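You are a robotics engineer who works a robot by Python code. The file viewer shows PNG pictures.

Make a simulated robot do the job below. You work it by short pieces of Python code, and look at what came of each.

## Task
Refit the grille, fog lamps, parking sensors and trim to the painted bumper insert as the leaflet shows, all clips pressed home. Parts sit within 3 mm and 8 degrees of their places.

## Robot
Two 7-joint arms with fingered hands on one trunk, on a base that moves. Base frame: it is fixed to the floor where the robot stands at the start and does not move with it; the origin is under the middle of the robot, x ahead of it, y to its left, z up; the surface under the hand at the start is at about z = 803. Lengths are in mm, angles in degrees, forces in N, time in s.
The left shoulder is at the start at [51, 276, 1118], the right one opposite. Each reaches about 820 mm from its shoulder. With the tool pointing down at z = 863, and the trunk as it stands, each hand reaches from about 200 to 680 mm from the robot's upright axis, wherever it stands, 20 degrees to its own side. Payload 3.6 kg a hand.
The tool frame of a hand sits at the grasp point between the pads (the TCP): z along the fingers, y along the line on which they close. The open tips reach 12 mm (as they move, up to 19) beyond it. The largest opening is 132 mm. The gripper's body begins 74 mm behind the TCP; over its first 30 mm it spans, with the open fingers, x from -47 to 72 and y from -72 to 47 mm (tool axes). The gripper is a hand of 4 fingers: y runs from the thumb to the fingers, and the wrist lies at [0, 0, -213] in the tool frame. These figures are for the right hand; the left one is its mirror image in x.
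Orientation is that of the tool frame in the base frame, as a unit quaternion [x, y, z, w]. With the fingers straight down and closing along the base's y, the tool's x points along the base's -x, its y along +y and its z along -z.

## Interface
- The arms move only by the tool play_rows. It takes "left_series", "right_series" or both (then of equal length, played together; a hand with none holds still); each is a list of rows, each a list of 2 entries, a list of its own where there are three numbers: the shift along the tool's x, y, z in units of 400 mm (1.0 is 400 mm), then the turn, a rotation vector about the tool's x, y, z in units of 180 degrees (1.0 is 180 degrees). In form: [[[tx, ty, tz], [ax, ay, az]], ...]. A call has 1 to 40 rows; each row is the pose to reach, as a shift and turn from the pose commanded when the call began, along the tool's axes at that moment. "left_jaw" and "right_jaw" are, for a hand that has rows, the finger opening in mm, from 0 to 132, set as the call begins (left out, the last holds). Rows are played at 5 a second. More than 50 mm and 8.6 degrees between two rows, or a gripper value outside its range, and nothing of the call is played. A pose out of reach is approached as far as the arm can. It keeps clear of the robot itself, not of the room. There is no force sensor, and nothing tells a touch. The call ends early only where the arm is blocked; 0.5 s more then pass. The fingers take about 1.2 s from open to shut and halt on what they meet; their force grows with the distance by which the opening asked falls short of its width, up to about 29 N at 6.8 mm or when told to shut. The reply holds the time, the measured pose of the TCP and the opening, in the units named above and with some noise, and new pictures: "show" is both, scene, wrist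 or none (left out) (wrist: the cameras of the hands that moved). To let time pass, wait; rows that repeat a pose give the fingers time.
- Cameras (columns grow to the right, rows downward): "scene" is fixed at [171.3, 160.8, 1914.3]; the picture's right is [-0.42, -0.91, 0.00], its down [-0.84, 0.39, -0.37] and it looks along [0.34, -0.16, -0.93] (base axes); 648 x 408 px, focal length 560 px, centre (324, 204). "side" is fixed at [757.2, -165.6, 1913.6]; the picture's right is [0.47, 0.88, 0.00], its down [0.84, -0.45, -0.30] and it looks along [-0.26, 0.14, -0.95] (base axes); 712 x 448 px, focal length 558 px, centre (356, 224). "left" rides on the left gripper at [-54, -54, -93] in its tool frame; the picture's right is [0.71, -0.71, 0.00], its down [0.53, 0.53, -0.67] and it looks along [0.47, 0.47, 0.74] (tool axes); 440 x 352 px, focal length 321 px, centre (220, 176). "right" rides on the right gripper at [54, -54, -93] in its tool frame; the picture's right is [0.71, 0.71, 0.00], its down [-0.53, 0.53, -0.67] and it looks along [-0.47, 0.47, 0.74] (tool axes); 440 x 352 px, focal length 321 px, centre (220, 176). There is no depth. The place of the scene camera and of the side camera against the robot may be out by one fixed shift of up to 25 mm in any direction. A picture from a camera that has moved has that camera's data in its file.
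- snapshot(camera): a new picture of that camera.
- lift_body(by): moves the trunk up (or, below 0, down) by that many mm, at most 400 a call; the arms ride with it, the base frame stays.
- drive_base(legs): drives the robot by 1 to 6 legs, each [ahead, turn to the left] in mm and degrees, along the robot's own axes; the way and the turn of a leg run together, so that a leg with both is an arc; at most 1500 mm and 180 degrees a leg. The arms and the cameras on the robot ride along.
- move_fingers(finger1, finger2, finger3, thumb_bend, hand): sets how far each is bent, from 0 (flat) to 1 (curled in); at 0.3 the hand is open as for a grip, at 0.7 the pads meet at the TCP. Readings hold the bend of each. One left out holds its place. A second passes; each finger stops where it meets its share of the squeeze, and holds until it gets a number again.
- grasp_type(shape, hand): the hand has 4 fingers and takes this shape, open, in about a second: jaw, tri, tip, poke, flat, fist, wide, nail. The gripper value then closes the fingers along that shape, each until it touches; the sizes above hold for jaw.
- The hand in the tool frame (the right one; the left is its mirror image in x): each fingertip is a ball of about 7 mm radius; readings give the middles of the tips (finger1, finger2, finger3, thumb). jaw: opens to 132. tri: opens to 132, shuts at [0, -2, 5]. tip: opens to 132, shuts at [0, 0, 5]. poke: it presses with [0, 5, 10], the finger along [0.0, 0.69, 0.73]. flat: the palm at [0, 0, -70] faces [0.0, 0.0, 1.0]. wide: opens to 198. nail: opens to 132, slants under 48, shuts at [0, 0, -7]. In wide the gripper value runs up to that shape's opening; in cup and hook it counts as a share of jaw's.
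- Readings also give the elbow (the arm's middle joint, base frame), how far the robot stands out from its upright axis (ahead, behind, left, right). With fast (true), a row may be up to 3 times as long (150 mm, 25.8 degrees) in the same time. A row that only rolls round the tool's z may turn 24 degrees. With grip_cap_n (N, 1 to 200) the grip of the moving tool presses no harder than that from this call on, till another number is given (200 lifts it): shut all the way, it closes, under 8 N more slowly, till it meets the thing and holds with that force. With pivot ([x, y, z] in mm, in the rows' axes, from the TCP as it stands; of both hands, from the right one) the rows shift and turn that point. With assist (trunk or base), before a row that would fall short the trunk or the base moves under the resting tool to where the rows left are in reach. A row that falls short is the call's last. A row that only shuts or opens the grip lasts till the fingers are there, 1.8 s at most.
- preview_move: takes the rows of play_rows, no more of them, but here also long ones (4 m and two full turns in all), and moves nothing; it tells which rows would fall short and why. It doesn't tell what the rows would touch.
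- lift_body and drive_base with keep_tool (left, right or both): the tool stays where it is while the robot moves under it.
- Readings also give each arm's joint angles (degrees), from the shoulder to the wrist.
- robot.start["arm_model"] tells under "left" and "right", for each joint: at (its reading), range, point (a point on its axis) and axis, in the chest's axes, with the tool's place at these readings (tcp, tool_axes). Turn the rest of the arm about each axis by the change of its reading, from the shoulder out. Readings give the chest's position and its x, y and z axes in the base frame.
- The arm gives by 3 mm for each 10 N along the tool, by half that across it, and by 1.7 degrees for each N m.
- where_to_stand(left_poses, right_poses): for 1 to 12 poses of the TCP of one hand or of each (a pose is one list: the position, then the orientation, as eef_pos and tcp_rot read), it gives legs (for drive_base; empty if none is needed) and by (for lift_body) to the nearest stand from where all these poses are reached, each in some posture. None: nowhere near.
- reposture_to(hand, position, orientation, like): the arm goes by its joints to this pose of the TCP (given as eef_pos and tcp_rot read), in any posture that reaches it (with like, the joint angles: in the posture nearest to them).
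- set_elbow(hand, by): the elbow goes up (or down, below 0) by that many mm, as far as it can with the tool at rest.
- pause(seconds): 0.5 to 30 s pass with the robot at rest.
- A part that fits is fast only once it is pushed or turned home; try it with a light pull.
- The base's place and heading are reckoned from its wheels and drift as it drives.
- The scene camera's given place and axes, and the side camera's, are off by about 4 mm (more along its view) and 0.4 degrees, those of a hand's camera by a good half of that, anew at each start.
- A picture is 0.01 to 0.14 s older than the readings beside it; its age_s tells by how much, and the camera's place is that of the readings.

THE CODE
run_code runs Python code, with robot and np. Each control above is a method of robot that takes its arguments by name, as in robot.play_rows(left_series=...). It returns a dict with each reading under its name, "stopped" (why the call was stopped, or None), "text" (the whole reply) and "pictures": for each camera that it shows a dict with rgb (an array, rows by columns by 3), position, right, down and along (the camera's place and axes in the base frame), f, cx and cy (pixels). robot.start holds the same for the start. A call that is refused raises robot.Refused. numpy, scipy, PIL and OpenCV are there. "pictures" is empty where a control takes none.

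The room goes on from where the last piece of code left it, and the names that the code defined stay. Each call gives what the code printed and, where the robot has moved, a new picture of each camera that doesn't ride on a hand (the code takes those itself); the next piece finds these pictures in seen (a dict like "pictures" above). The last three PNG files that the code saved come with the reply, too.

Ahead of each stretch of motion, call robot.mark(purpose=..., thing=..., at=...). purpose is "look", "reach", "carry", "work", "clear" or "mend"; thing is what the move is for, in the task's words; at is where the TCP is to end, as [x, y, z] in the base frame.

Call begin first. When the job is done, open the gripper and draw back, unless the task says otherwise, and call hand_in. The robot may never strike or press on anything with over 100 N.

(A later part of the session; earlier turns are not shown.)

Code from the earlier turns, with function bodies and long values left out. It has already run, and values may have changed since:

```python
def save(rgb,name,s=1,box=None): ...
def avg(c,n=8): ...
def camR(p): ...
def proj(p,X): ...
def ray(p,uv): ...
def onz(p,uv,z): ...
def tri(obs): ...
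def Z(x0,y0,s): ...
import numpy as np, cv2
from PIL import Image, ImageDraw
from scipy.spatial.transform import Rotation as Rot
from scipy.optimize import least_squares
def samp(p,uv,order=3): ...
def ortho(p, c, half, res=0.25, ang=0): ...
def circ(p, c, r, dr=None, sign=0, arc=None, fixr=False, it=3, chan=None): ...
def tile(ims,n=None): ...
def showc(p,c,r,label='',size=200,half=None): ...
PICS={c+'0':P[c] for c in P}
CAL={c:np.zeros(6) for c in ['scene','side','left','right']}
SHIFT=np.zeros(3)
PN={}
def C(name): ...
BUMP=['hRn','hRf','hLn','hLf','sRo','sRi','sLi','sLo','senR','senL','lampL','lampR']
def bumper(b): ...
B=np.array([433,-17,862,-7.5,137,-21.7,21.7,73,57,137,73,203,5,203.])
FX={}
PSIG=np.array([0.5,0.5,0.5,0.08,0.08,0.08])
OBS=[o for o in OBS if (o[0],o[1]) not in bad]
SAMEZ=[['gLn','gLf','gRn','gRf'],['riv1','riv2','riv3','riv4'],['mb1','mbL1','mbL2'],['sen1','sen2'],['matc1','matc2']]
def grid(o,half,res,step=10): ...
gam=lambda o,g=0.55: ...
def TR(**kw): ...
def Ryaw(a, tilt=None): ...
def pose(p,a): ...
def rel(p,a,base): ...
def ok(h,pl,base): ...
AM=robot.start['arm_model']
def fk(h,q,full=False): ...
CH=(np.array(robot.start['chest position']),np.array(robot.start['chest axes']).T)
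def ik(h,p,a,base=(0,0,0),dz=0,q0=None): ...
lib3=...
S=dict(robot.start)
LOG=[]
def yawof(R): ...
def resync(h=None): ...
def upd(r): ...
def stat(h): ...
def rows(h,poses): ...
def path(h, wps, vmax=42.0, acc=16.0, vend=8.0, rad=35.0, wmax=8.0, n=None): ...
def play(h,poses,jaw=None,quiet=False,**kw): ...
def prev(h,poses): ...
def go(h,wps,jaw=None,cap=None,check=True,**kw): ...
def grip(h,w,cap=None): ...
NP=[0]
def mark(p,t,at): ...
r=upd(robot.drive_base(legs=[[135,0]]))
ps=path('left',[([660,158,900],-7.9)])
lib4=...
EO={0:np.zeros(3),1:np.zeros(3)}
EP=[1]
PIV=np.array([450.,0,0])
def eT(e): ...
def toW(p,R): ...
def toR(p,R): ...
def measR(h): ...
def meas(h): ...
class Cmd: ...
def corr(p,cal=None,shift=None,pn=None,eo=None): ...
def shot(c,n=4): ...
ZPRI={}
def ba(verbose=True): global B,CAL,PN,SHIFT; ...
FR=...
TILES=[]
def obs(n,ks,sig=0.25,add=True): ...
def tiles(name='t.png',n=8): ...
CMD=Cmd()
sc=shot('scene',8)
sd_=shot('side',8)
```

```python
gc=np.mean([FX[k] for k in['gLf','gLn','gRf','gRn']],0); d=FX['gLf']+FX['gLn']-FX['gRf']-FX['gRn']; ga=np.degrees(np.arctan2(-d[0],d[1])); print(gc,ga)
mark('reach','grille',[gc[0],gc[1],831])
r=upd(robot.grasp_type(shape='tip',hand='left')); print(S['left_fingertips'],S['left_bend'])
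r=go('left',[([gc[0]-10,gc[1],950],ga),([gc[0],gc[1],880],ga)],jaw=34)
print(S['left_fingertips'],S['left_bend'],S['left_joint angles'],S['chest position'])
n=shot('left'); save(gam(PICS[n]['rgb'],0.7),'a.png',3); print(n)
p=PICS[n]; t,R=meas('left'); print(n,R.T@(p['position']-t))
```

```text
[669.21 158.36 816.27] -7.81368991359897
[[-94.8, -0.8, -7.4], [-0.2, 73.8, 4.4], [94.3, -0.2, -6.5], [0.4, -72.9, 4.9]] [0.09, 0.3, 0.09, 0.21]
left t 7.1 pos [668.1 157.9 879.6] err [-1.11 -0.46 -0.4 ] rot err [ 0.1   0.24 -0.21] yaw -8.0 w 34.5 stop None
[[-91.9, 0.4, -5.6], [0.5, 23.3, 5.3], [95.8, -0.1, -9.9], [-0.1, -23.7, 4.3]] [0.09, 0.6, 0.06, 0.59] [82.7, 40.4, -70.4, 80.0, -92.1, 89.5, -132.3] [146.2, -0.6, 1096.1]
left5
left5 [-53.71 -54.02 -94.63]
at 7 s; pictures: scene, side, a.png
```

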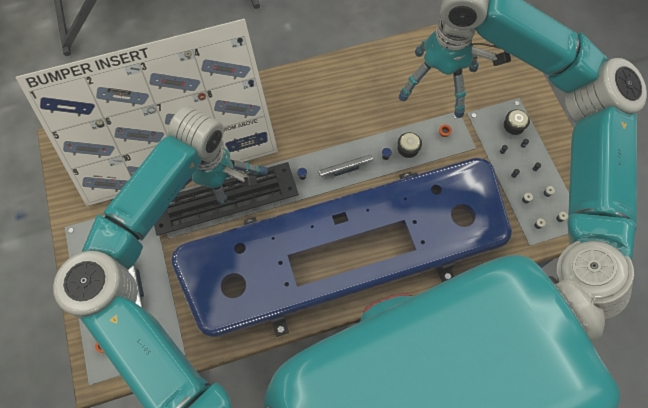

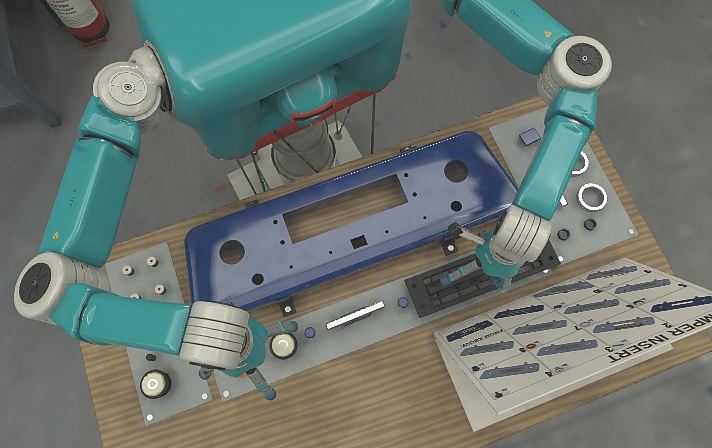

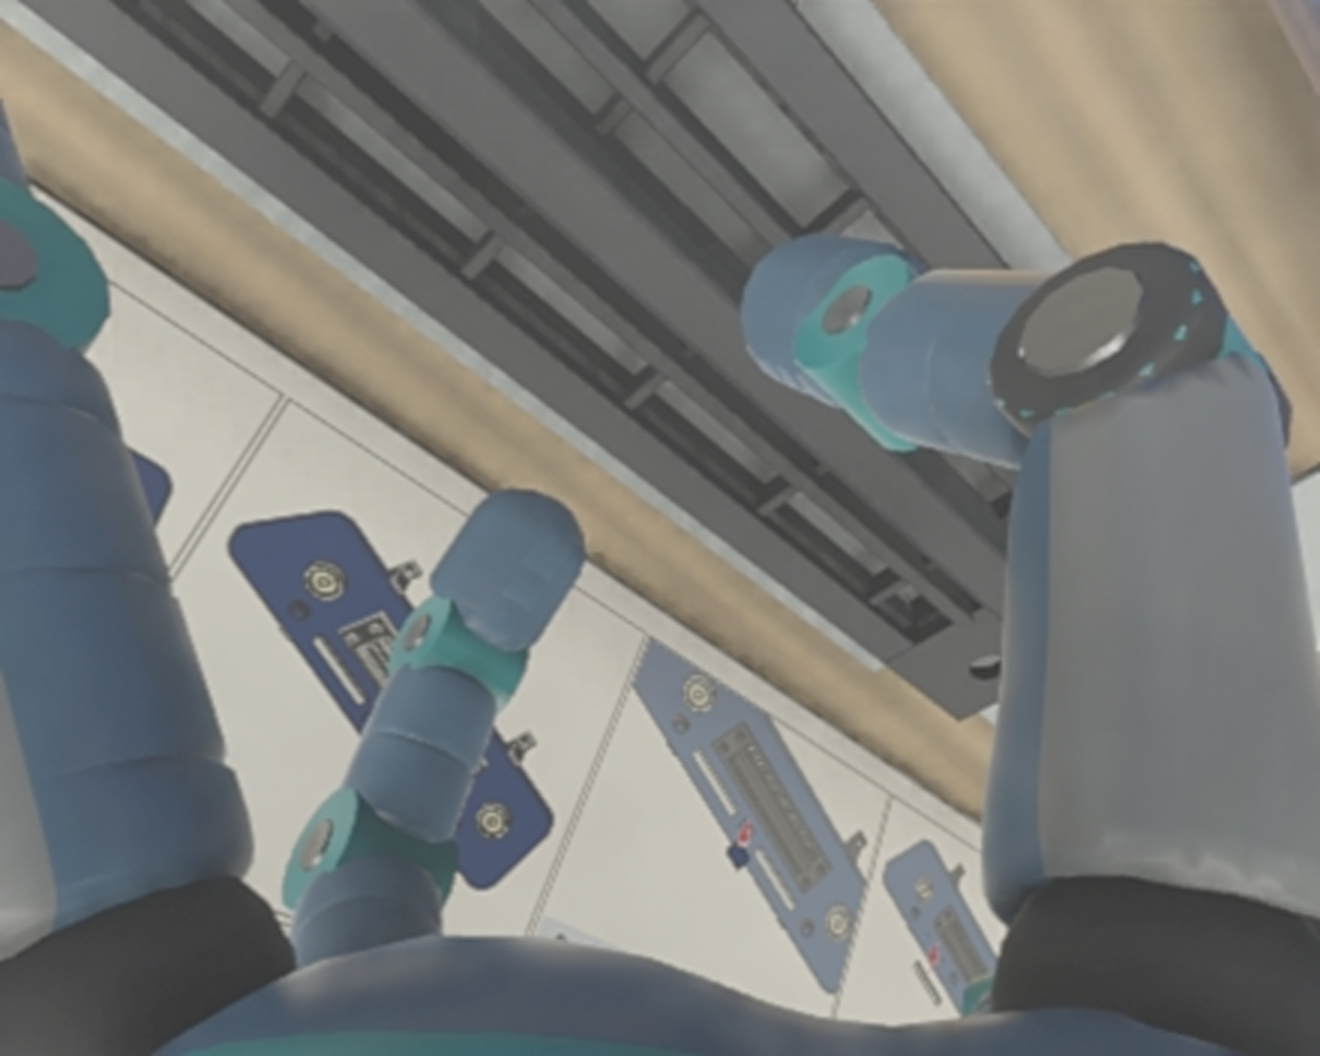

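```python
p=C('left5')
ims=[grid(gam(ortho(p,[gc[0],gc[1],z],(50,160),0.2,ga)),(50,160),0.2,5) for z in(816.3,829.3)]
Image.fromarray(tile(ims,1)).save('a.png')
BL=np.array([779.8,424.4,809]);BR=np.array([725,11,808]);TRr=np.array([878,-8,1061])
ex=(BR-BL)/np.linalg.norm(BR-BL); ey=TRr-BR; ey-=ex*(ey@ex); ey/=np.linalg.norm(ey)
def leaf(p,x0,x1,y0,y1,res):
    a,b=np.meshgrid(np.arange(x0,x1,res),np.arange(y1,y0,-res))
    return np.clip(samp(p,proj(p,BL+a[...,None]*ex+b[...,None]*ey)),0,255).astype(np.uint8)
Image.fromarray(leaf(p,0,340,0,110,0.2)).save('b.png')
```

```text
Traceback (most recent call last):
  File "code17", line 6, in <module>
    ex=(BR-BL)/np.linalg.norm(BR-BL); ey=TRr-BR; ey-=ex*(ey@ex); ey/=np.linalg.norm(ey)
                                                 ^^^^^^^^^^^^^^
numpy._core._exceptions._UFuncOutputCastingError: Cannot cast ufunc 'subtract' output from dtype('float64') to dtype('int64') with casting rule 'same_kind'
at 7 s; pictures: a.png
```

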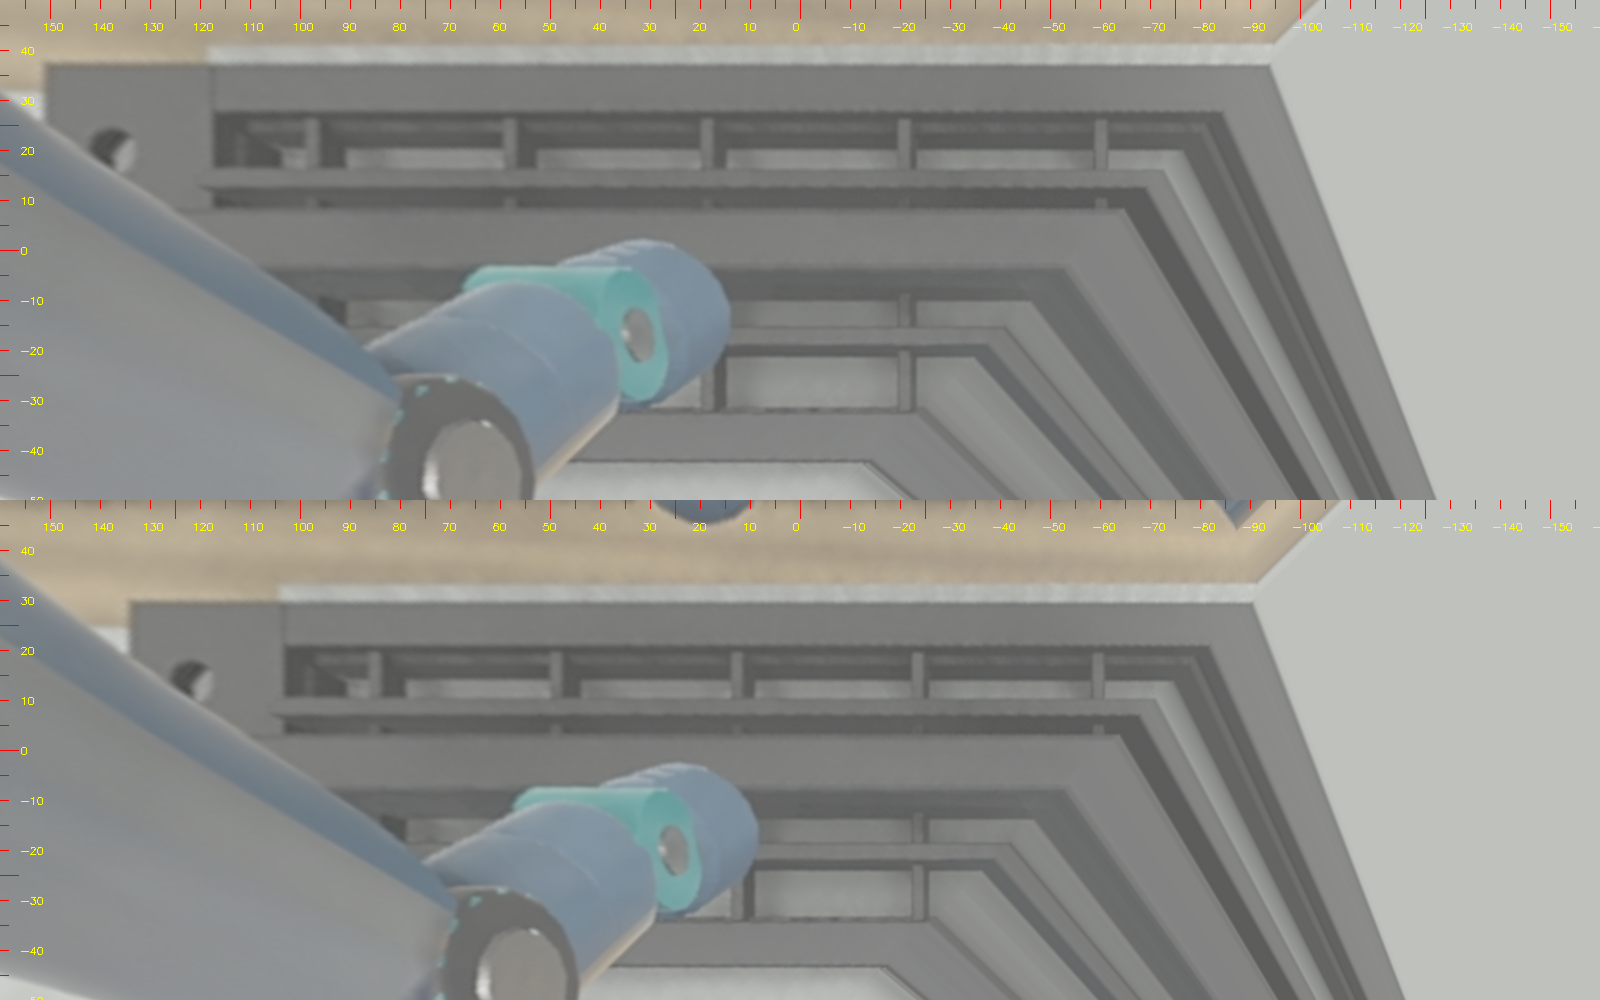

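```python
ey=(TRr-BR).astype(float); ey-=ex*(ey@ex); ey/=np.linalg.norm(ey)
def leaf(p,x0,x1,y0,y1,res):
    a,b=np.meshgrid(np.arange(x0,x1,res),np.arange(y1,y0,-res))
    return np.clip(samp(p,proj(p,BL+a[...,None]*ex+b[...,None]*ey)),0,255).astype(np.uint8)
Image.fromarray(leaf(p,0,340,0,110,0.2)).save('b.png')
def uv2w(c,ang,u,v,z=None):
    ca,s_=np.cos(np.radians(ang)),np.sin(np.radians(ang)); return np.array([c[0]+u*ca-v*s_,c[1]+u*s_+v*ca,c[2] if z is None else z])
def w2uv(c,ang,X):
    ca,s_=np.cos(np.radians(ang)),np.sin(np.radians(ang)); d=np.array(X)[:2]-np.array(c)[:2]; return np.array([d[0]*ca+d[1]*s_,-d[0]*s_+d[1]*ca])
c,rr,e=circ(p,uv2w(gc,ga,20,137.4),4.6,1.5,1,arc=(-40,110),fixr=True); print(w2uv(gc,ga,c),rr,e)
TILES.append(showc(p,c,rr,'gLf',300)); 
OBS.append(['left5','gLf',proj(p,uv2w(gc,ga,20.0,137.4)),0.3])
ba(); tiles()
gc2=np.mean([FX[k] for k in['gLf','gLn','gRf','gRn']],0); print(gc2)
p=C('left5')
ims=[grid(gam(ortho(p,[gc2[0],gc2[1],z],(50,160),0.2,ga)),(50,160),0.2,5) for z in(gc2[2],gc2[2]+12)]
Image.fromarray(tile(ims,1)).save('a.png')
```

```text
[ 19.74 137.6 ] 4.6 0.07378513957715147
scene [ 0.23  0.84 -1.21  0.02 -0.14  0.13] [2.35 2.73 4.07 0.17 0.13 0.11]
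side [ 0.14  1.1   0.73 -0.2  -0.19  0.09] [2.34 2.74 4.01 0.2  0.13 0.12]
left [-0.09  0.3   2.27  0.01  0.03 -0.03] [1.09 1.16 1.37 0.16 0.14 0.13]
right [-0.    0.36 -1.37  0.09 -0.02 -0.02] [1.35 1.3  1.66 0.13 0.13 0.15]
EO {0: array([-0.02,  0.19,  0.1 ]), 1: array([0., 0., 0.])} B [435.52 -23.59 859.93  -7.53 137.9  -22.01  22.01  73.94  57.97 137.85  73.98 204.84   6.04 234.91] sd [0.96 0.84 1.82 0.12] cost 6.7 252
big []
pn {'left1': [-0.15, 0.06, -0.01, 0.01, 0.01, 0.01], 'left5': [0.05, -0.0, 0.03, 0.0, -0.01, -0.0], 'right0': [-0.1, 0.05, 0.2, 0.02, 0.01, 0.02], 'right2': [0.09, -0.05, -0.14, -0.04, -0.01, -0.02]}
[668.65 159.36 815.42]
at 7 s; pictures: b.png, t.png, a.png
```

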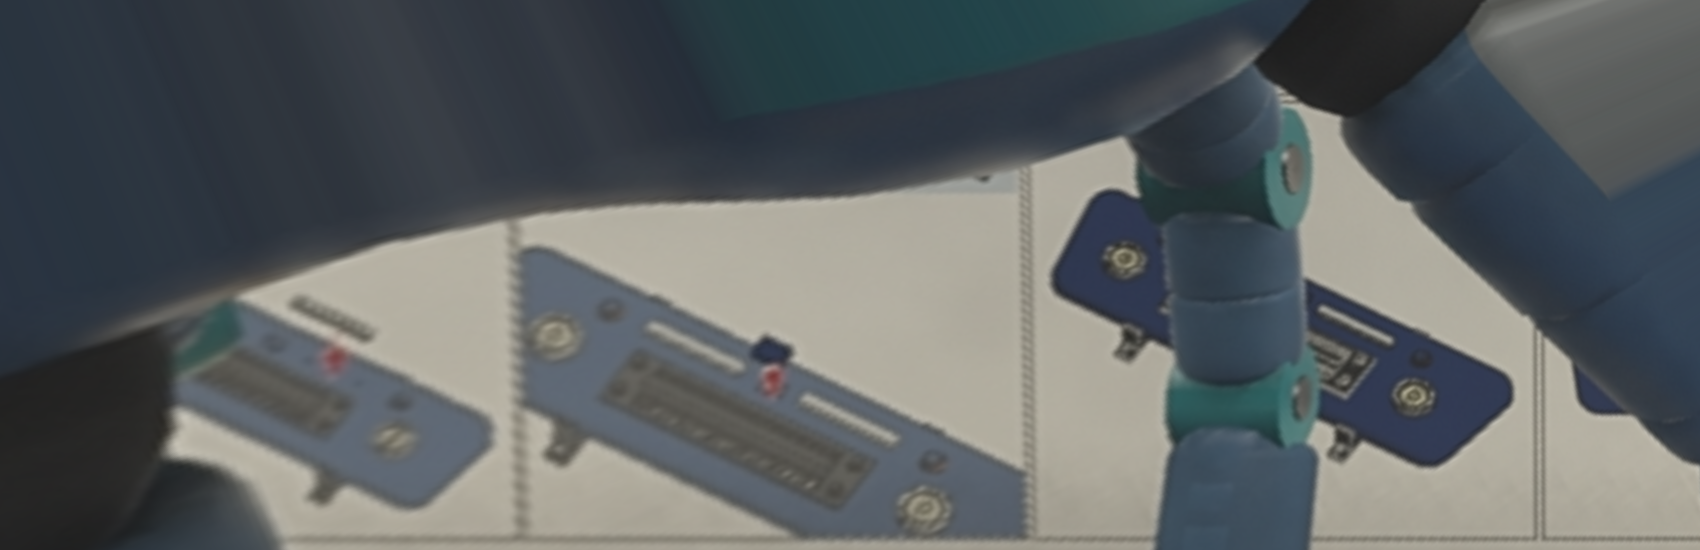

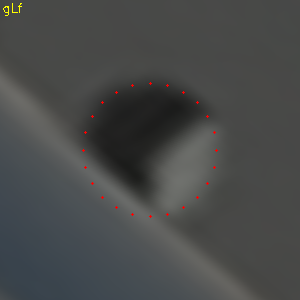

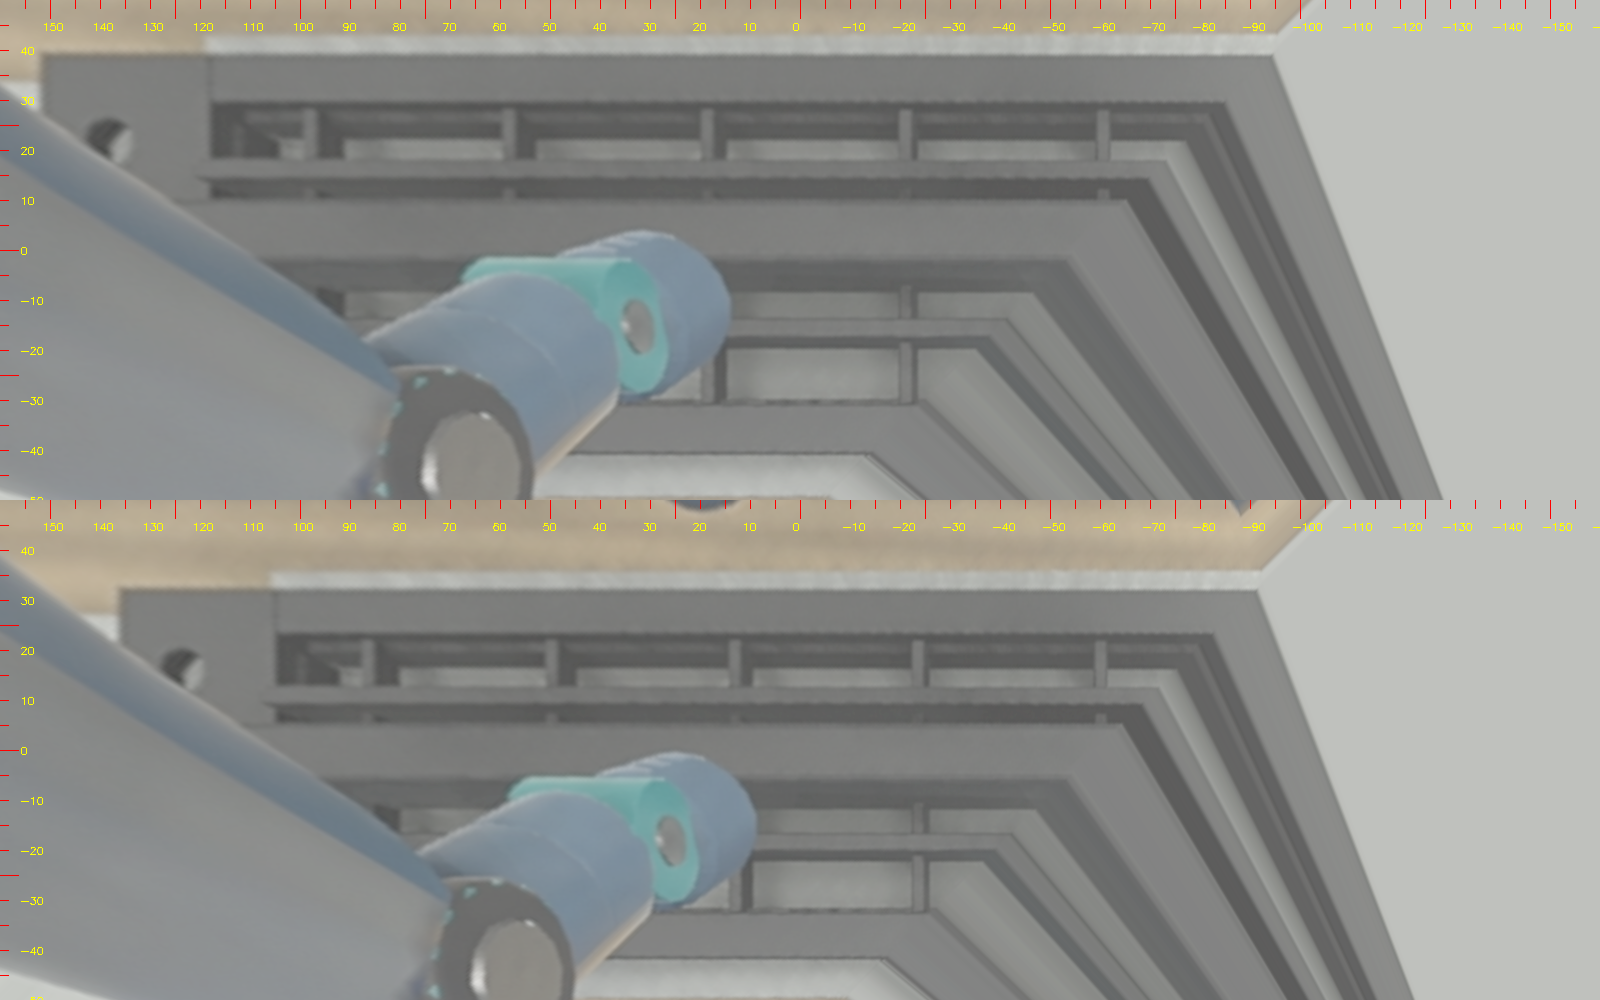

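```python
BDIM=np.array([138,-22,22,74,58,138,74,205,6,235.])
lib4b=lib4.replace("r.append([(b[5]+b[6])/0.01])","r.append((b[4:]-BDIM)/0.05)")
src=lib4b[lib4b.index('ZPRI={}'):lib4b.index('FR=dict')]; exec(src)
ba()
lib5=r'''
MNT={'left':np.array([-53.8,-54.,-93.4]),'right':np.array([53.8,-54.,-93.4])}
def _rm(h):
    s=-1 if h=='left' else 1; a=np.radians(42.0)
    al=np.array([-s*np.sin(a)/2**.5,np.sin(a)/2**.5,np.cos(a)]); ri=np.array([1,s,0])/2**.5
    return np.array([ri,np.cross(al,ri),al]).T
RM={h:_rm(h) for h in MNT}
def toolR(p):
    h=p['cam']; R=camR(p)@RM[h].T; return p['position']-R@MNT[h],R
def tool(n):
    p=PICS[n]; t,R=toolR(p); Rz,o=eT(EO[p['ep']]); return Rz@t+o,Rz@R
def sync(n):
    h=PICS[n]['cam']; t,R=tool(n); c,Rc=CMD[h]
    print('sync',n,'tool',t,'d',t-c,'drot',np.degrees(Rot.from_matrix(R@Rc.T).as_rotvec())); CMD[h]=(t,R)
def where(n):
    h=PICS[n]['cam']; t,R=tool(n); c,Rc=CMD[h]
    print(n,'tool',t,'d',t-c,'drot',np.degrees(Rot.from_matrix(R@Rc.T).as_rotvec())); return t,R
def view(n,name='a.png',s=3,g=0.75,box=None): save(gam(PICS[n]['rgb'],g),name,s,box)
'''
exec(lib5)
for n,p in PICS.items():
    if 'tool' in p: t,R=toolR(p); print(n,R.T@(t-p['tool'][0]),np.degrees(Rot.from_matrix(R.T@p['tool'][1]).as_rotvec()))
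gc=np.mean([FX[k] for k in['gLf','gLn','gRf','gRn']],0); d=FX['gLf']+FX['gLn']-FX['gRf']-FX['gRn']; ga=np.degrees(np.arctan2(-d[0],d[1])); print(gc,ga)
sync('left5')
tg=uv2w(gc,ga,-0.3,0,gc[2]+16)
r=go('left',[(tg,ga)],jaw=26,vmax=25,acc=10,vend=4)
print(S['left_fingertips'])
n=shot('left'); where(n); view(n)
p=C(n)
ims=[grid(gam(ortho(p,[gc[0],gc[1],z],(50,160),0.2,ga)),(50,160),0.2,5) for z in(gc[2],gc[2]+13)]
Image.fromarray(tile(ims,1)).save('b.png')
```

```text
scene [ 0.2   0.9  -1.35  0.02 -0.14  0.13] [2.34 2.68 3.95 0.16 0.13 0.11]
side [ 0.11  1.17  0.59 -0.21 -0.19  0.1 ] [2.34 2.69 3.88 0.19 0.13 0.12]
left [-0.14  0.32  2.3   0.01  0.03 -0.03] [1.02 1.15 1.32 0.16 0.14 0.12]
right [-0.13  0.24 -1.56  0.09 -0.03 -0.02] [1.05 1.18 1.46 0.13 0.13 0.14]
EO {0: array([-0.1 ,  0.17,  0.1 ]), 1: array([0., 0., 0.])} B [435.42 -23.63 859.84  -7.53 138.   -22.    22.    74.    58.   138.    74.   205.     6.   235.  ] sd [0.88 0.82 1.54 0.12] cost 6.9 261
big []
pn {'left1': [-0.14, 0.07, 0.01, 0.01, 0.01, 0.01], 'left5': [0.05, 0.01, 0.04, 0.0, -0.0, -0.0], 'right0': [-0.1, 0.04, 0.2, 0.02, 0.01, 0.02], 'right2': [0.1, -0.07, -0.14, -0.04, -0.01, -0.02]}
left1 [ 0.24 -1.12  1.37] [ 0.03  0.01 -0.04]
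right2 [-0.46 -0.47  0.39] [-0.08 -0.   -0.05]
left5 [ 0.03 -0.22 -1.08] [-0.1   0.06  0.04]
[668.69 159.42 815.29] -7.788477590766155
sync left5 tool [667.89 157.96 880.68] d [-1.32 -0.41  0.68] drot [ 0.05  0.35 -0.17]
left t 8.8 pos [667.8 160.1 829.9] err [-0.6   0.64 -1.39] rot err [-0.17 -0.15 -0.08] yaw -7.9 w 26.5 stop None
[[-93.4, 0.2, -6.7], [-0.3, 20.5, 4.8], [91.8, -0.1, -5.2], [-0.3, -19.5, 5.0]]
left6 tool [670.08 158.98 830.68] d [ 1.69 -0.48 -0.61] drot [-0.34 -0.05 -0.14]
at 9 s; pictures: scene, side, a.png, b.png
```

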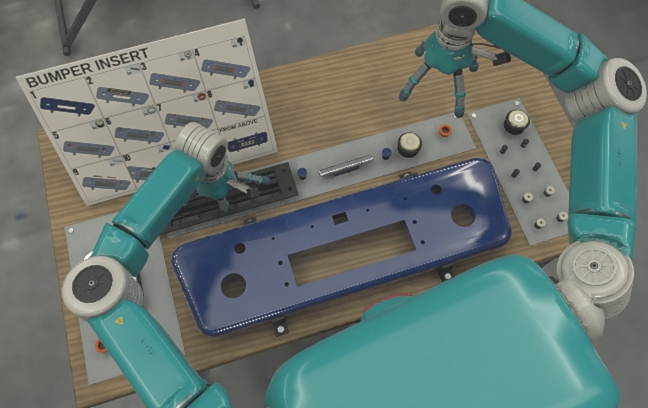

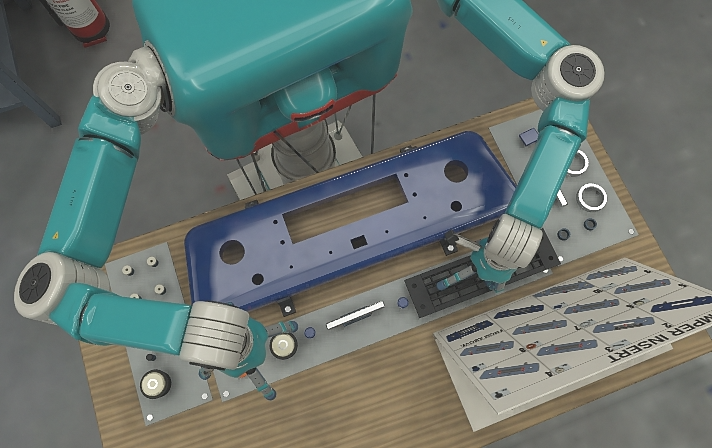

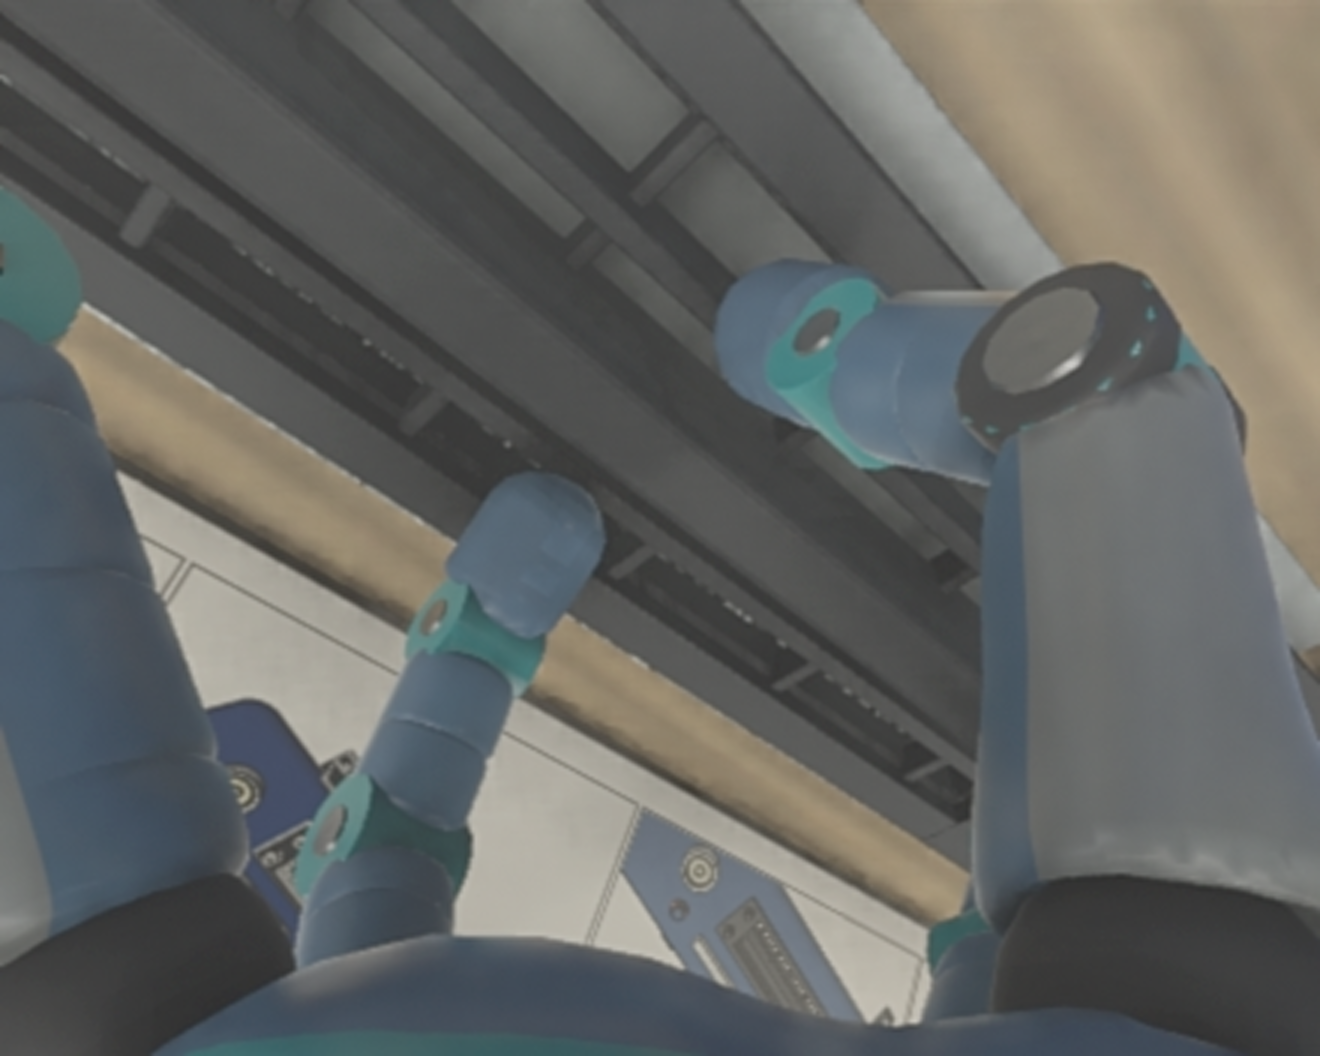

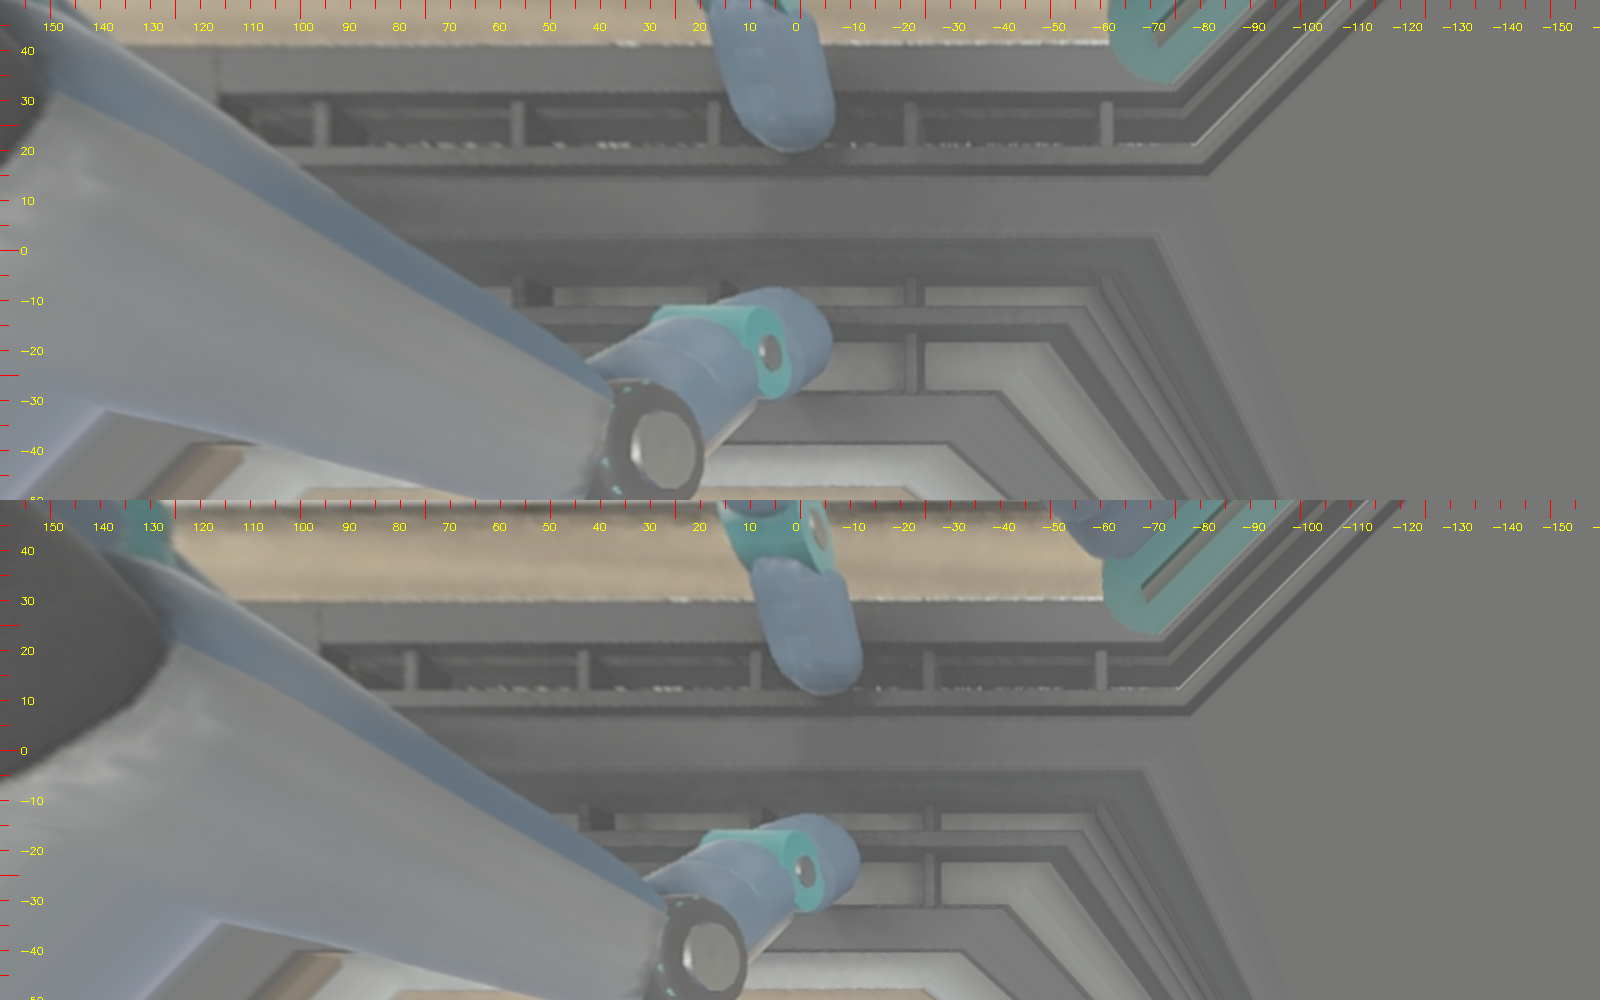

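```python
PSIG=np.array([0.6,0.6,0.6,0.08,0.08,0.08])
lib6=r'''
def shot(c,n=4):
    ims=[]
    for i in range(n):
        p=robot.snapshot(camera=c)['pictures'][c]; ims.append(p['rgb'].astype(np.float32))
    q=dict(p); f=np.mean(ims,0); q['rgb']=np.clip(f,0,255).astype(np.uint8); q['f32']=f; q['cam']=c; q['ep']=EP[0]
    if c in('left','right'):
        q['tool']=measR(c); q['cmd']=CMD.d[c]; q['tips']=np.array(S[c+'_fingertips']); fuse(q)
    NP[0]+=1; name=c+str(NP[0]); PICS[name]=q; return name
def fuse(q):
    # mean of the camera's own noisy place and that of the TCP reading
    h=q['cam']; t,R=toolR(q); q['raw']=(t,R); t2,R2=q['tool']
    Rm=Rot.from_rotvec(0.5*Rot.from_matrix(R2@R.T).as_rotvec()).as_matrix()@R
    pos=0.5*(q['position']+t2+Rm@MNT[h]); q['position']=pos; q['right'],q['down'],q['along']=(Rm@RM[h]).T; q.pop('_R',None)
'''
exec(lib6)
for h in('left','right'):
    PICS[h+'0']['tool']=(np.array(robot.start[h+'_eef_pos']),Rot.from_quat(robot.start[h+'_tcp_rot']).as_matrix())
for n,p in PICS.items():
    if 'tool' in p: fuse(p)
ba()
r=grip('left',0); print(S['left_fingertips'],S['left_bend'])
n=shot('left'); where(n); view(n,'a.png',2)
bc=np.array([B[0],B[1],B[2]])
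mark('carry','grille',[B[0],B[1],B[2]+19])
p0=CMD['left'][0]
r=go('left',[(p0+[0,0,25],None)],vmax=15,acc=6,vend=6); print(S['left_fingertips'])
n=shot('left'); where(n); view(n,'b.png',2)
```

```text
scene [ 0.26  0.88 -1.36  0.01 -0.15  0.12] [2.34 2.68 3.95 0.16 0.13 0.11]
side [ 0.16  1.15  0.61 -0.21 -0.19  0.09] [2.34 2.69 3.88 0.19 0.13 0.12]
left [ 0.35  0.44  2.35  0.02  0.04 -0.03] [1.05 1.16 1.34 0.16 0.14 0.12]
right [-0.39  0.12 -1.57  0.11 -0.07 -0.01] [1.07 1.19 1.49 0.13 0.13 0.14]
EO {0: array([0.14, 0.44, 0.12]), 1: array([0., 0., 0.])} B [435.17 -23.67 860.09  -7.52 138.   -22.    22.    74.    58.   138.    74.   205.     6.   235.  ] sd [0.92 0.87 1.56 0.12] cost 6.8 261
big []
pn {'left1': [-0.11, -0.01, -0.21, -0.01, -0.01, 0.01], 'left5': [0.06, 0.06, 0.11, 0.01, -0.01, -0.0], 'right0': [-0.04, -0.02, 0.25, 0.01, 0.0, 0.01], 'right2': [0.05, -0.05, -0.17, -0.03, 0.0, -0.01]}
left t 9.9 pos [667.9 160.2 830.4] err [-0.5   0.74 -0.89] rot err [-0.25 -0.06 -0.08] yaw -7.9 w 19.5 stop None
[[-88.2, -0.5, -3.3], [0.1, 18.6, 5.0], [90.9, 1.0, -3.9], [0.7, -15.7, 4.6]] [0.13, 0.63, 0.12, 0.64]
left7 tool [668.96 159.81 830.76] d [ 0.56  0.35 -0.53] drot [-0.35 -0.09 -0.09]
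left t 11.2 pos [668.5 158.8 855.9] err [ 0.1  -0.66 -0.39] rot err [-0.16  0.01 -0.08] yaw -7.9 w 19.6 stop None
[[-87.2, -0.2, -1.9], [0.1, 18.6, 5.0], [88.6, 0.4, -2.8], [0.7, -15.7, 4.6]]
left8 tool [668.5  158.1  856.09] d [ 0.1  -1.36 -0.2 ] drot [-0.15 -0.   -0.13]
at 11 s; pictures: scene, side, a.png, b.png
```

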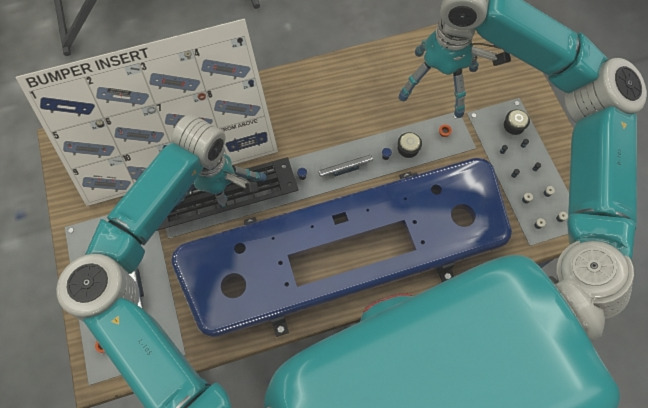

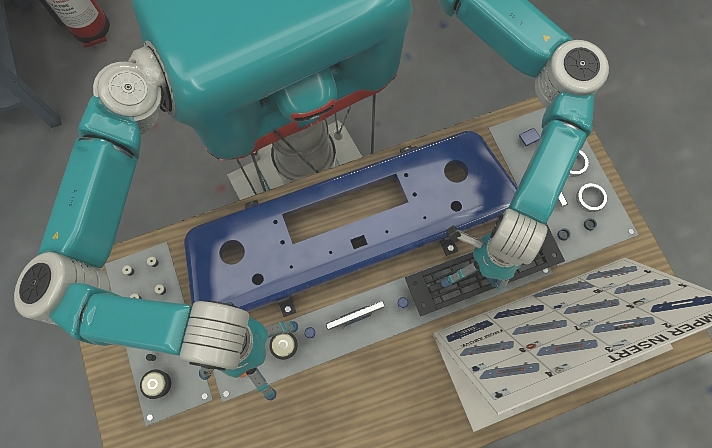

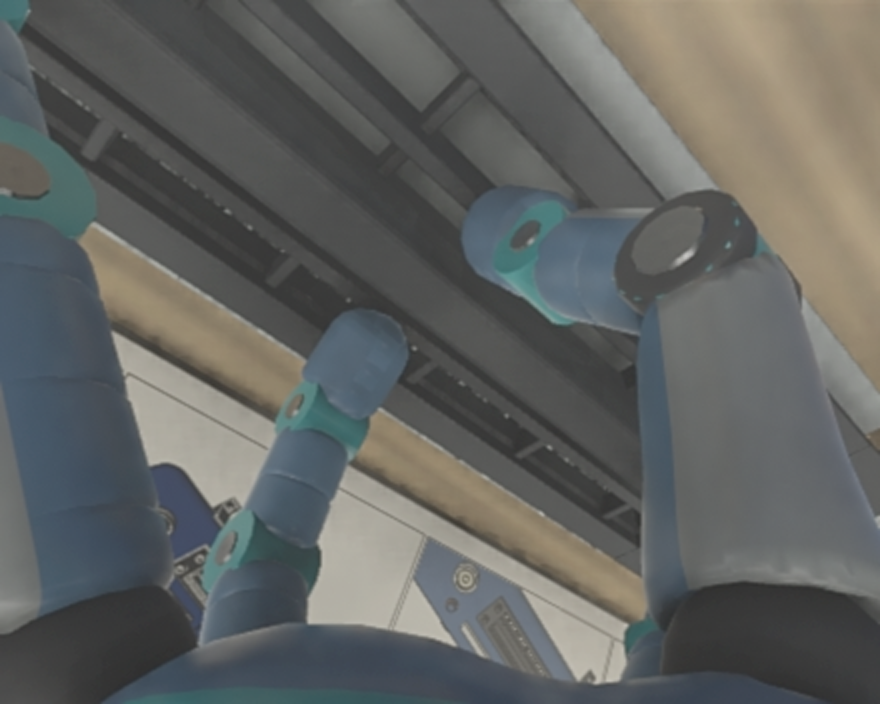

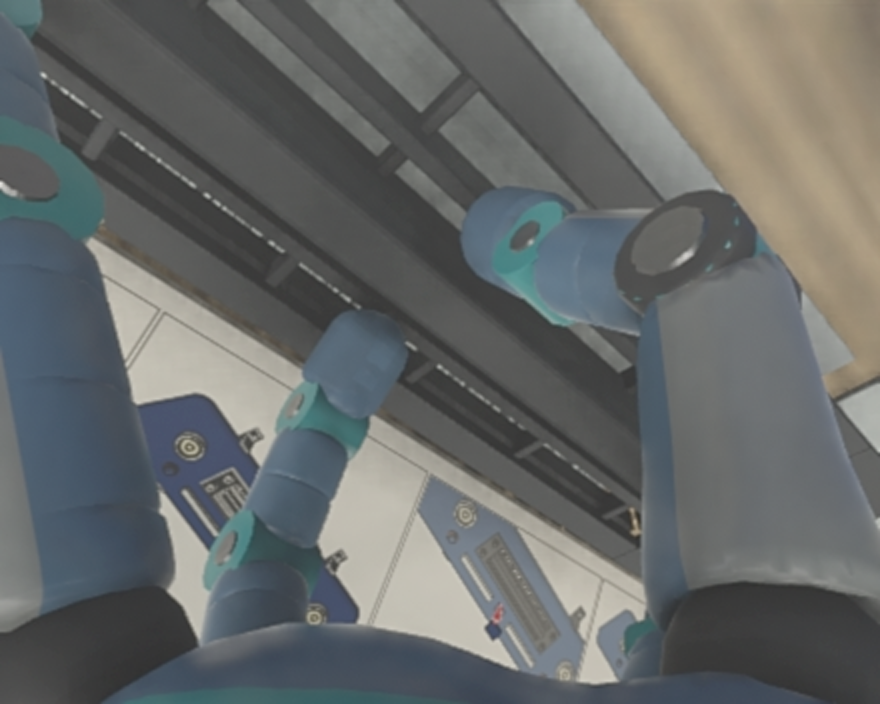

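```python
bc=np.array([B[0],B[1],B[2]]); ba_=B[3]
p0=CMD['left'][0]
r=go('left',[([p0[0]-5,p0[1],912],None),([bc[0],bc[1],912],ba_),([bc[0],bc[1],895],ba_)],vmax=30,acc=7,vend=4,rad=30); print(S['left_fingertips'],S['left_joint angles'])
n=shot('left'); where(n); view(n,'a.png',3)
sd_=shot('side',8); sc=shot('scene',8); print(n,sd_,sc)
ims=[grid(gam(ortho(C(m),[bc[0],bc[1],879.7],(90,180),0.25,ba_)),(90,180),0.25,10) for m in(sd_,sc)]
Image.fromarray(tile(ims,1)).save('b.png')
```

```text
left t 15.0 pos [434.2 -24.8 894.5] err [-0.97 -1.13 -0.5 ] rot err [-0.02 -0.32  0.14] yaw -7.4 w 19.5 stop None
[[-87.2, -0.2, -1.9], [0.1, 18.6, 5.0], [88.6, 0.4, -2.8], [0.7, -15.7, 4.6]] [90.2, 19.1, -72.2, 110.8, -92.2, 91.2, -78.6]
left9 tool [434.41 -25.41 894.44] d [-0.76 -1.74 -0.56] drot [-0.13 -0.27  0.12]
left9 side10 scene11
at 15 s; pictures: scene, side, a.png, b.png
```

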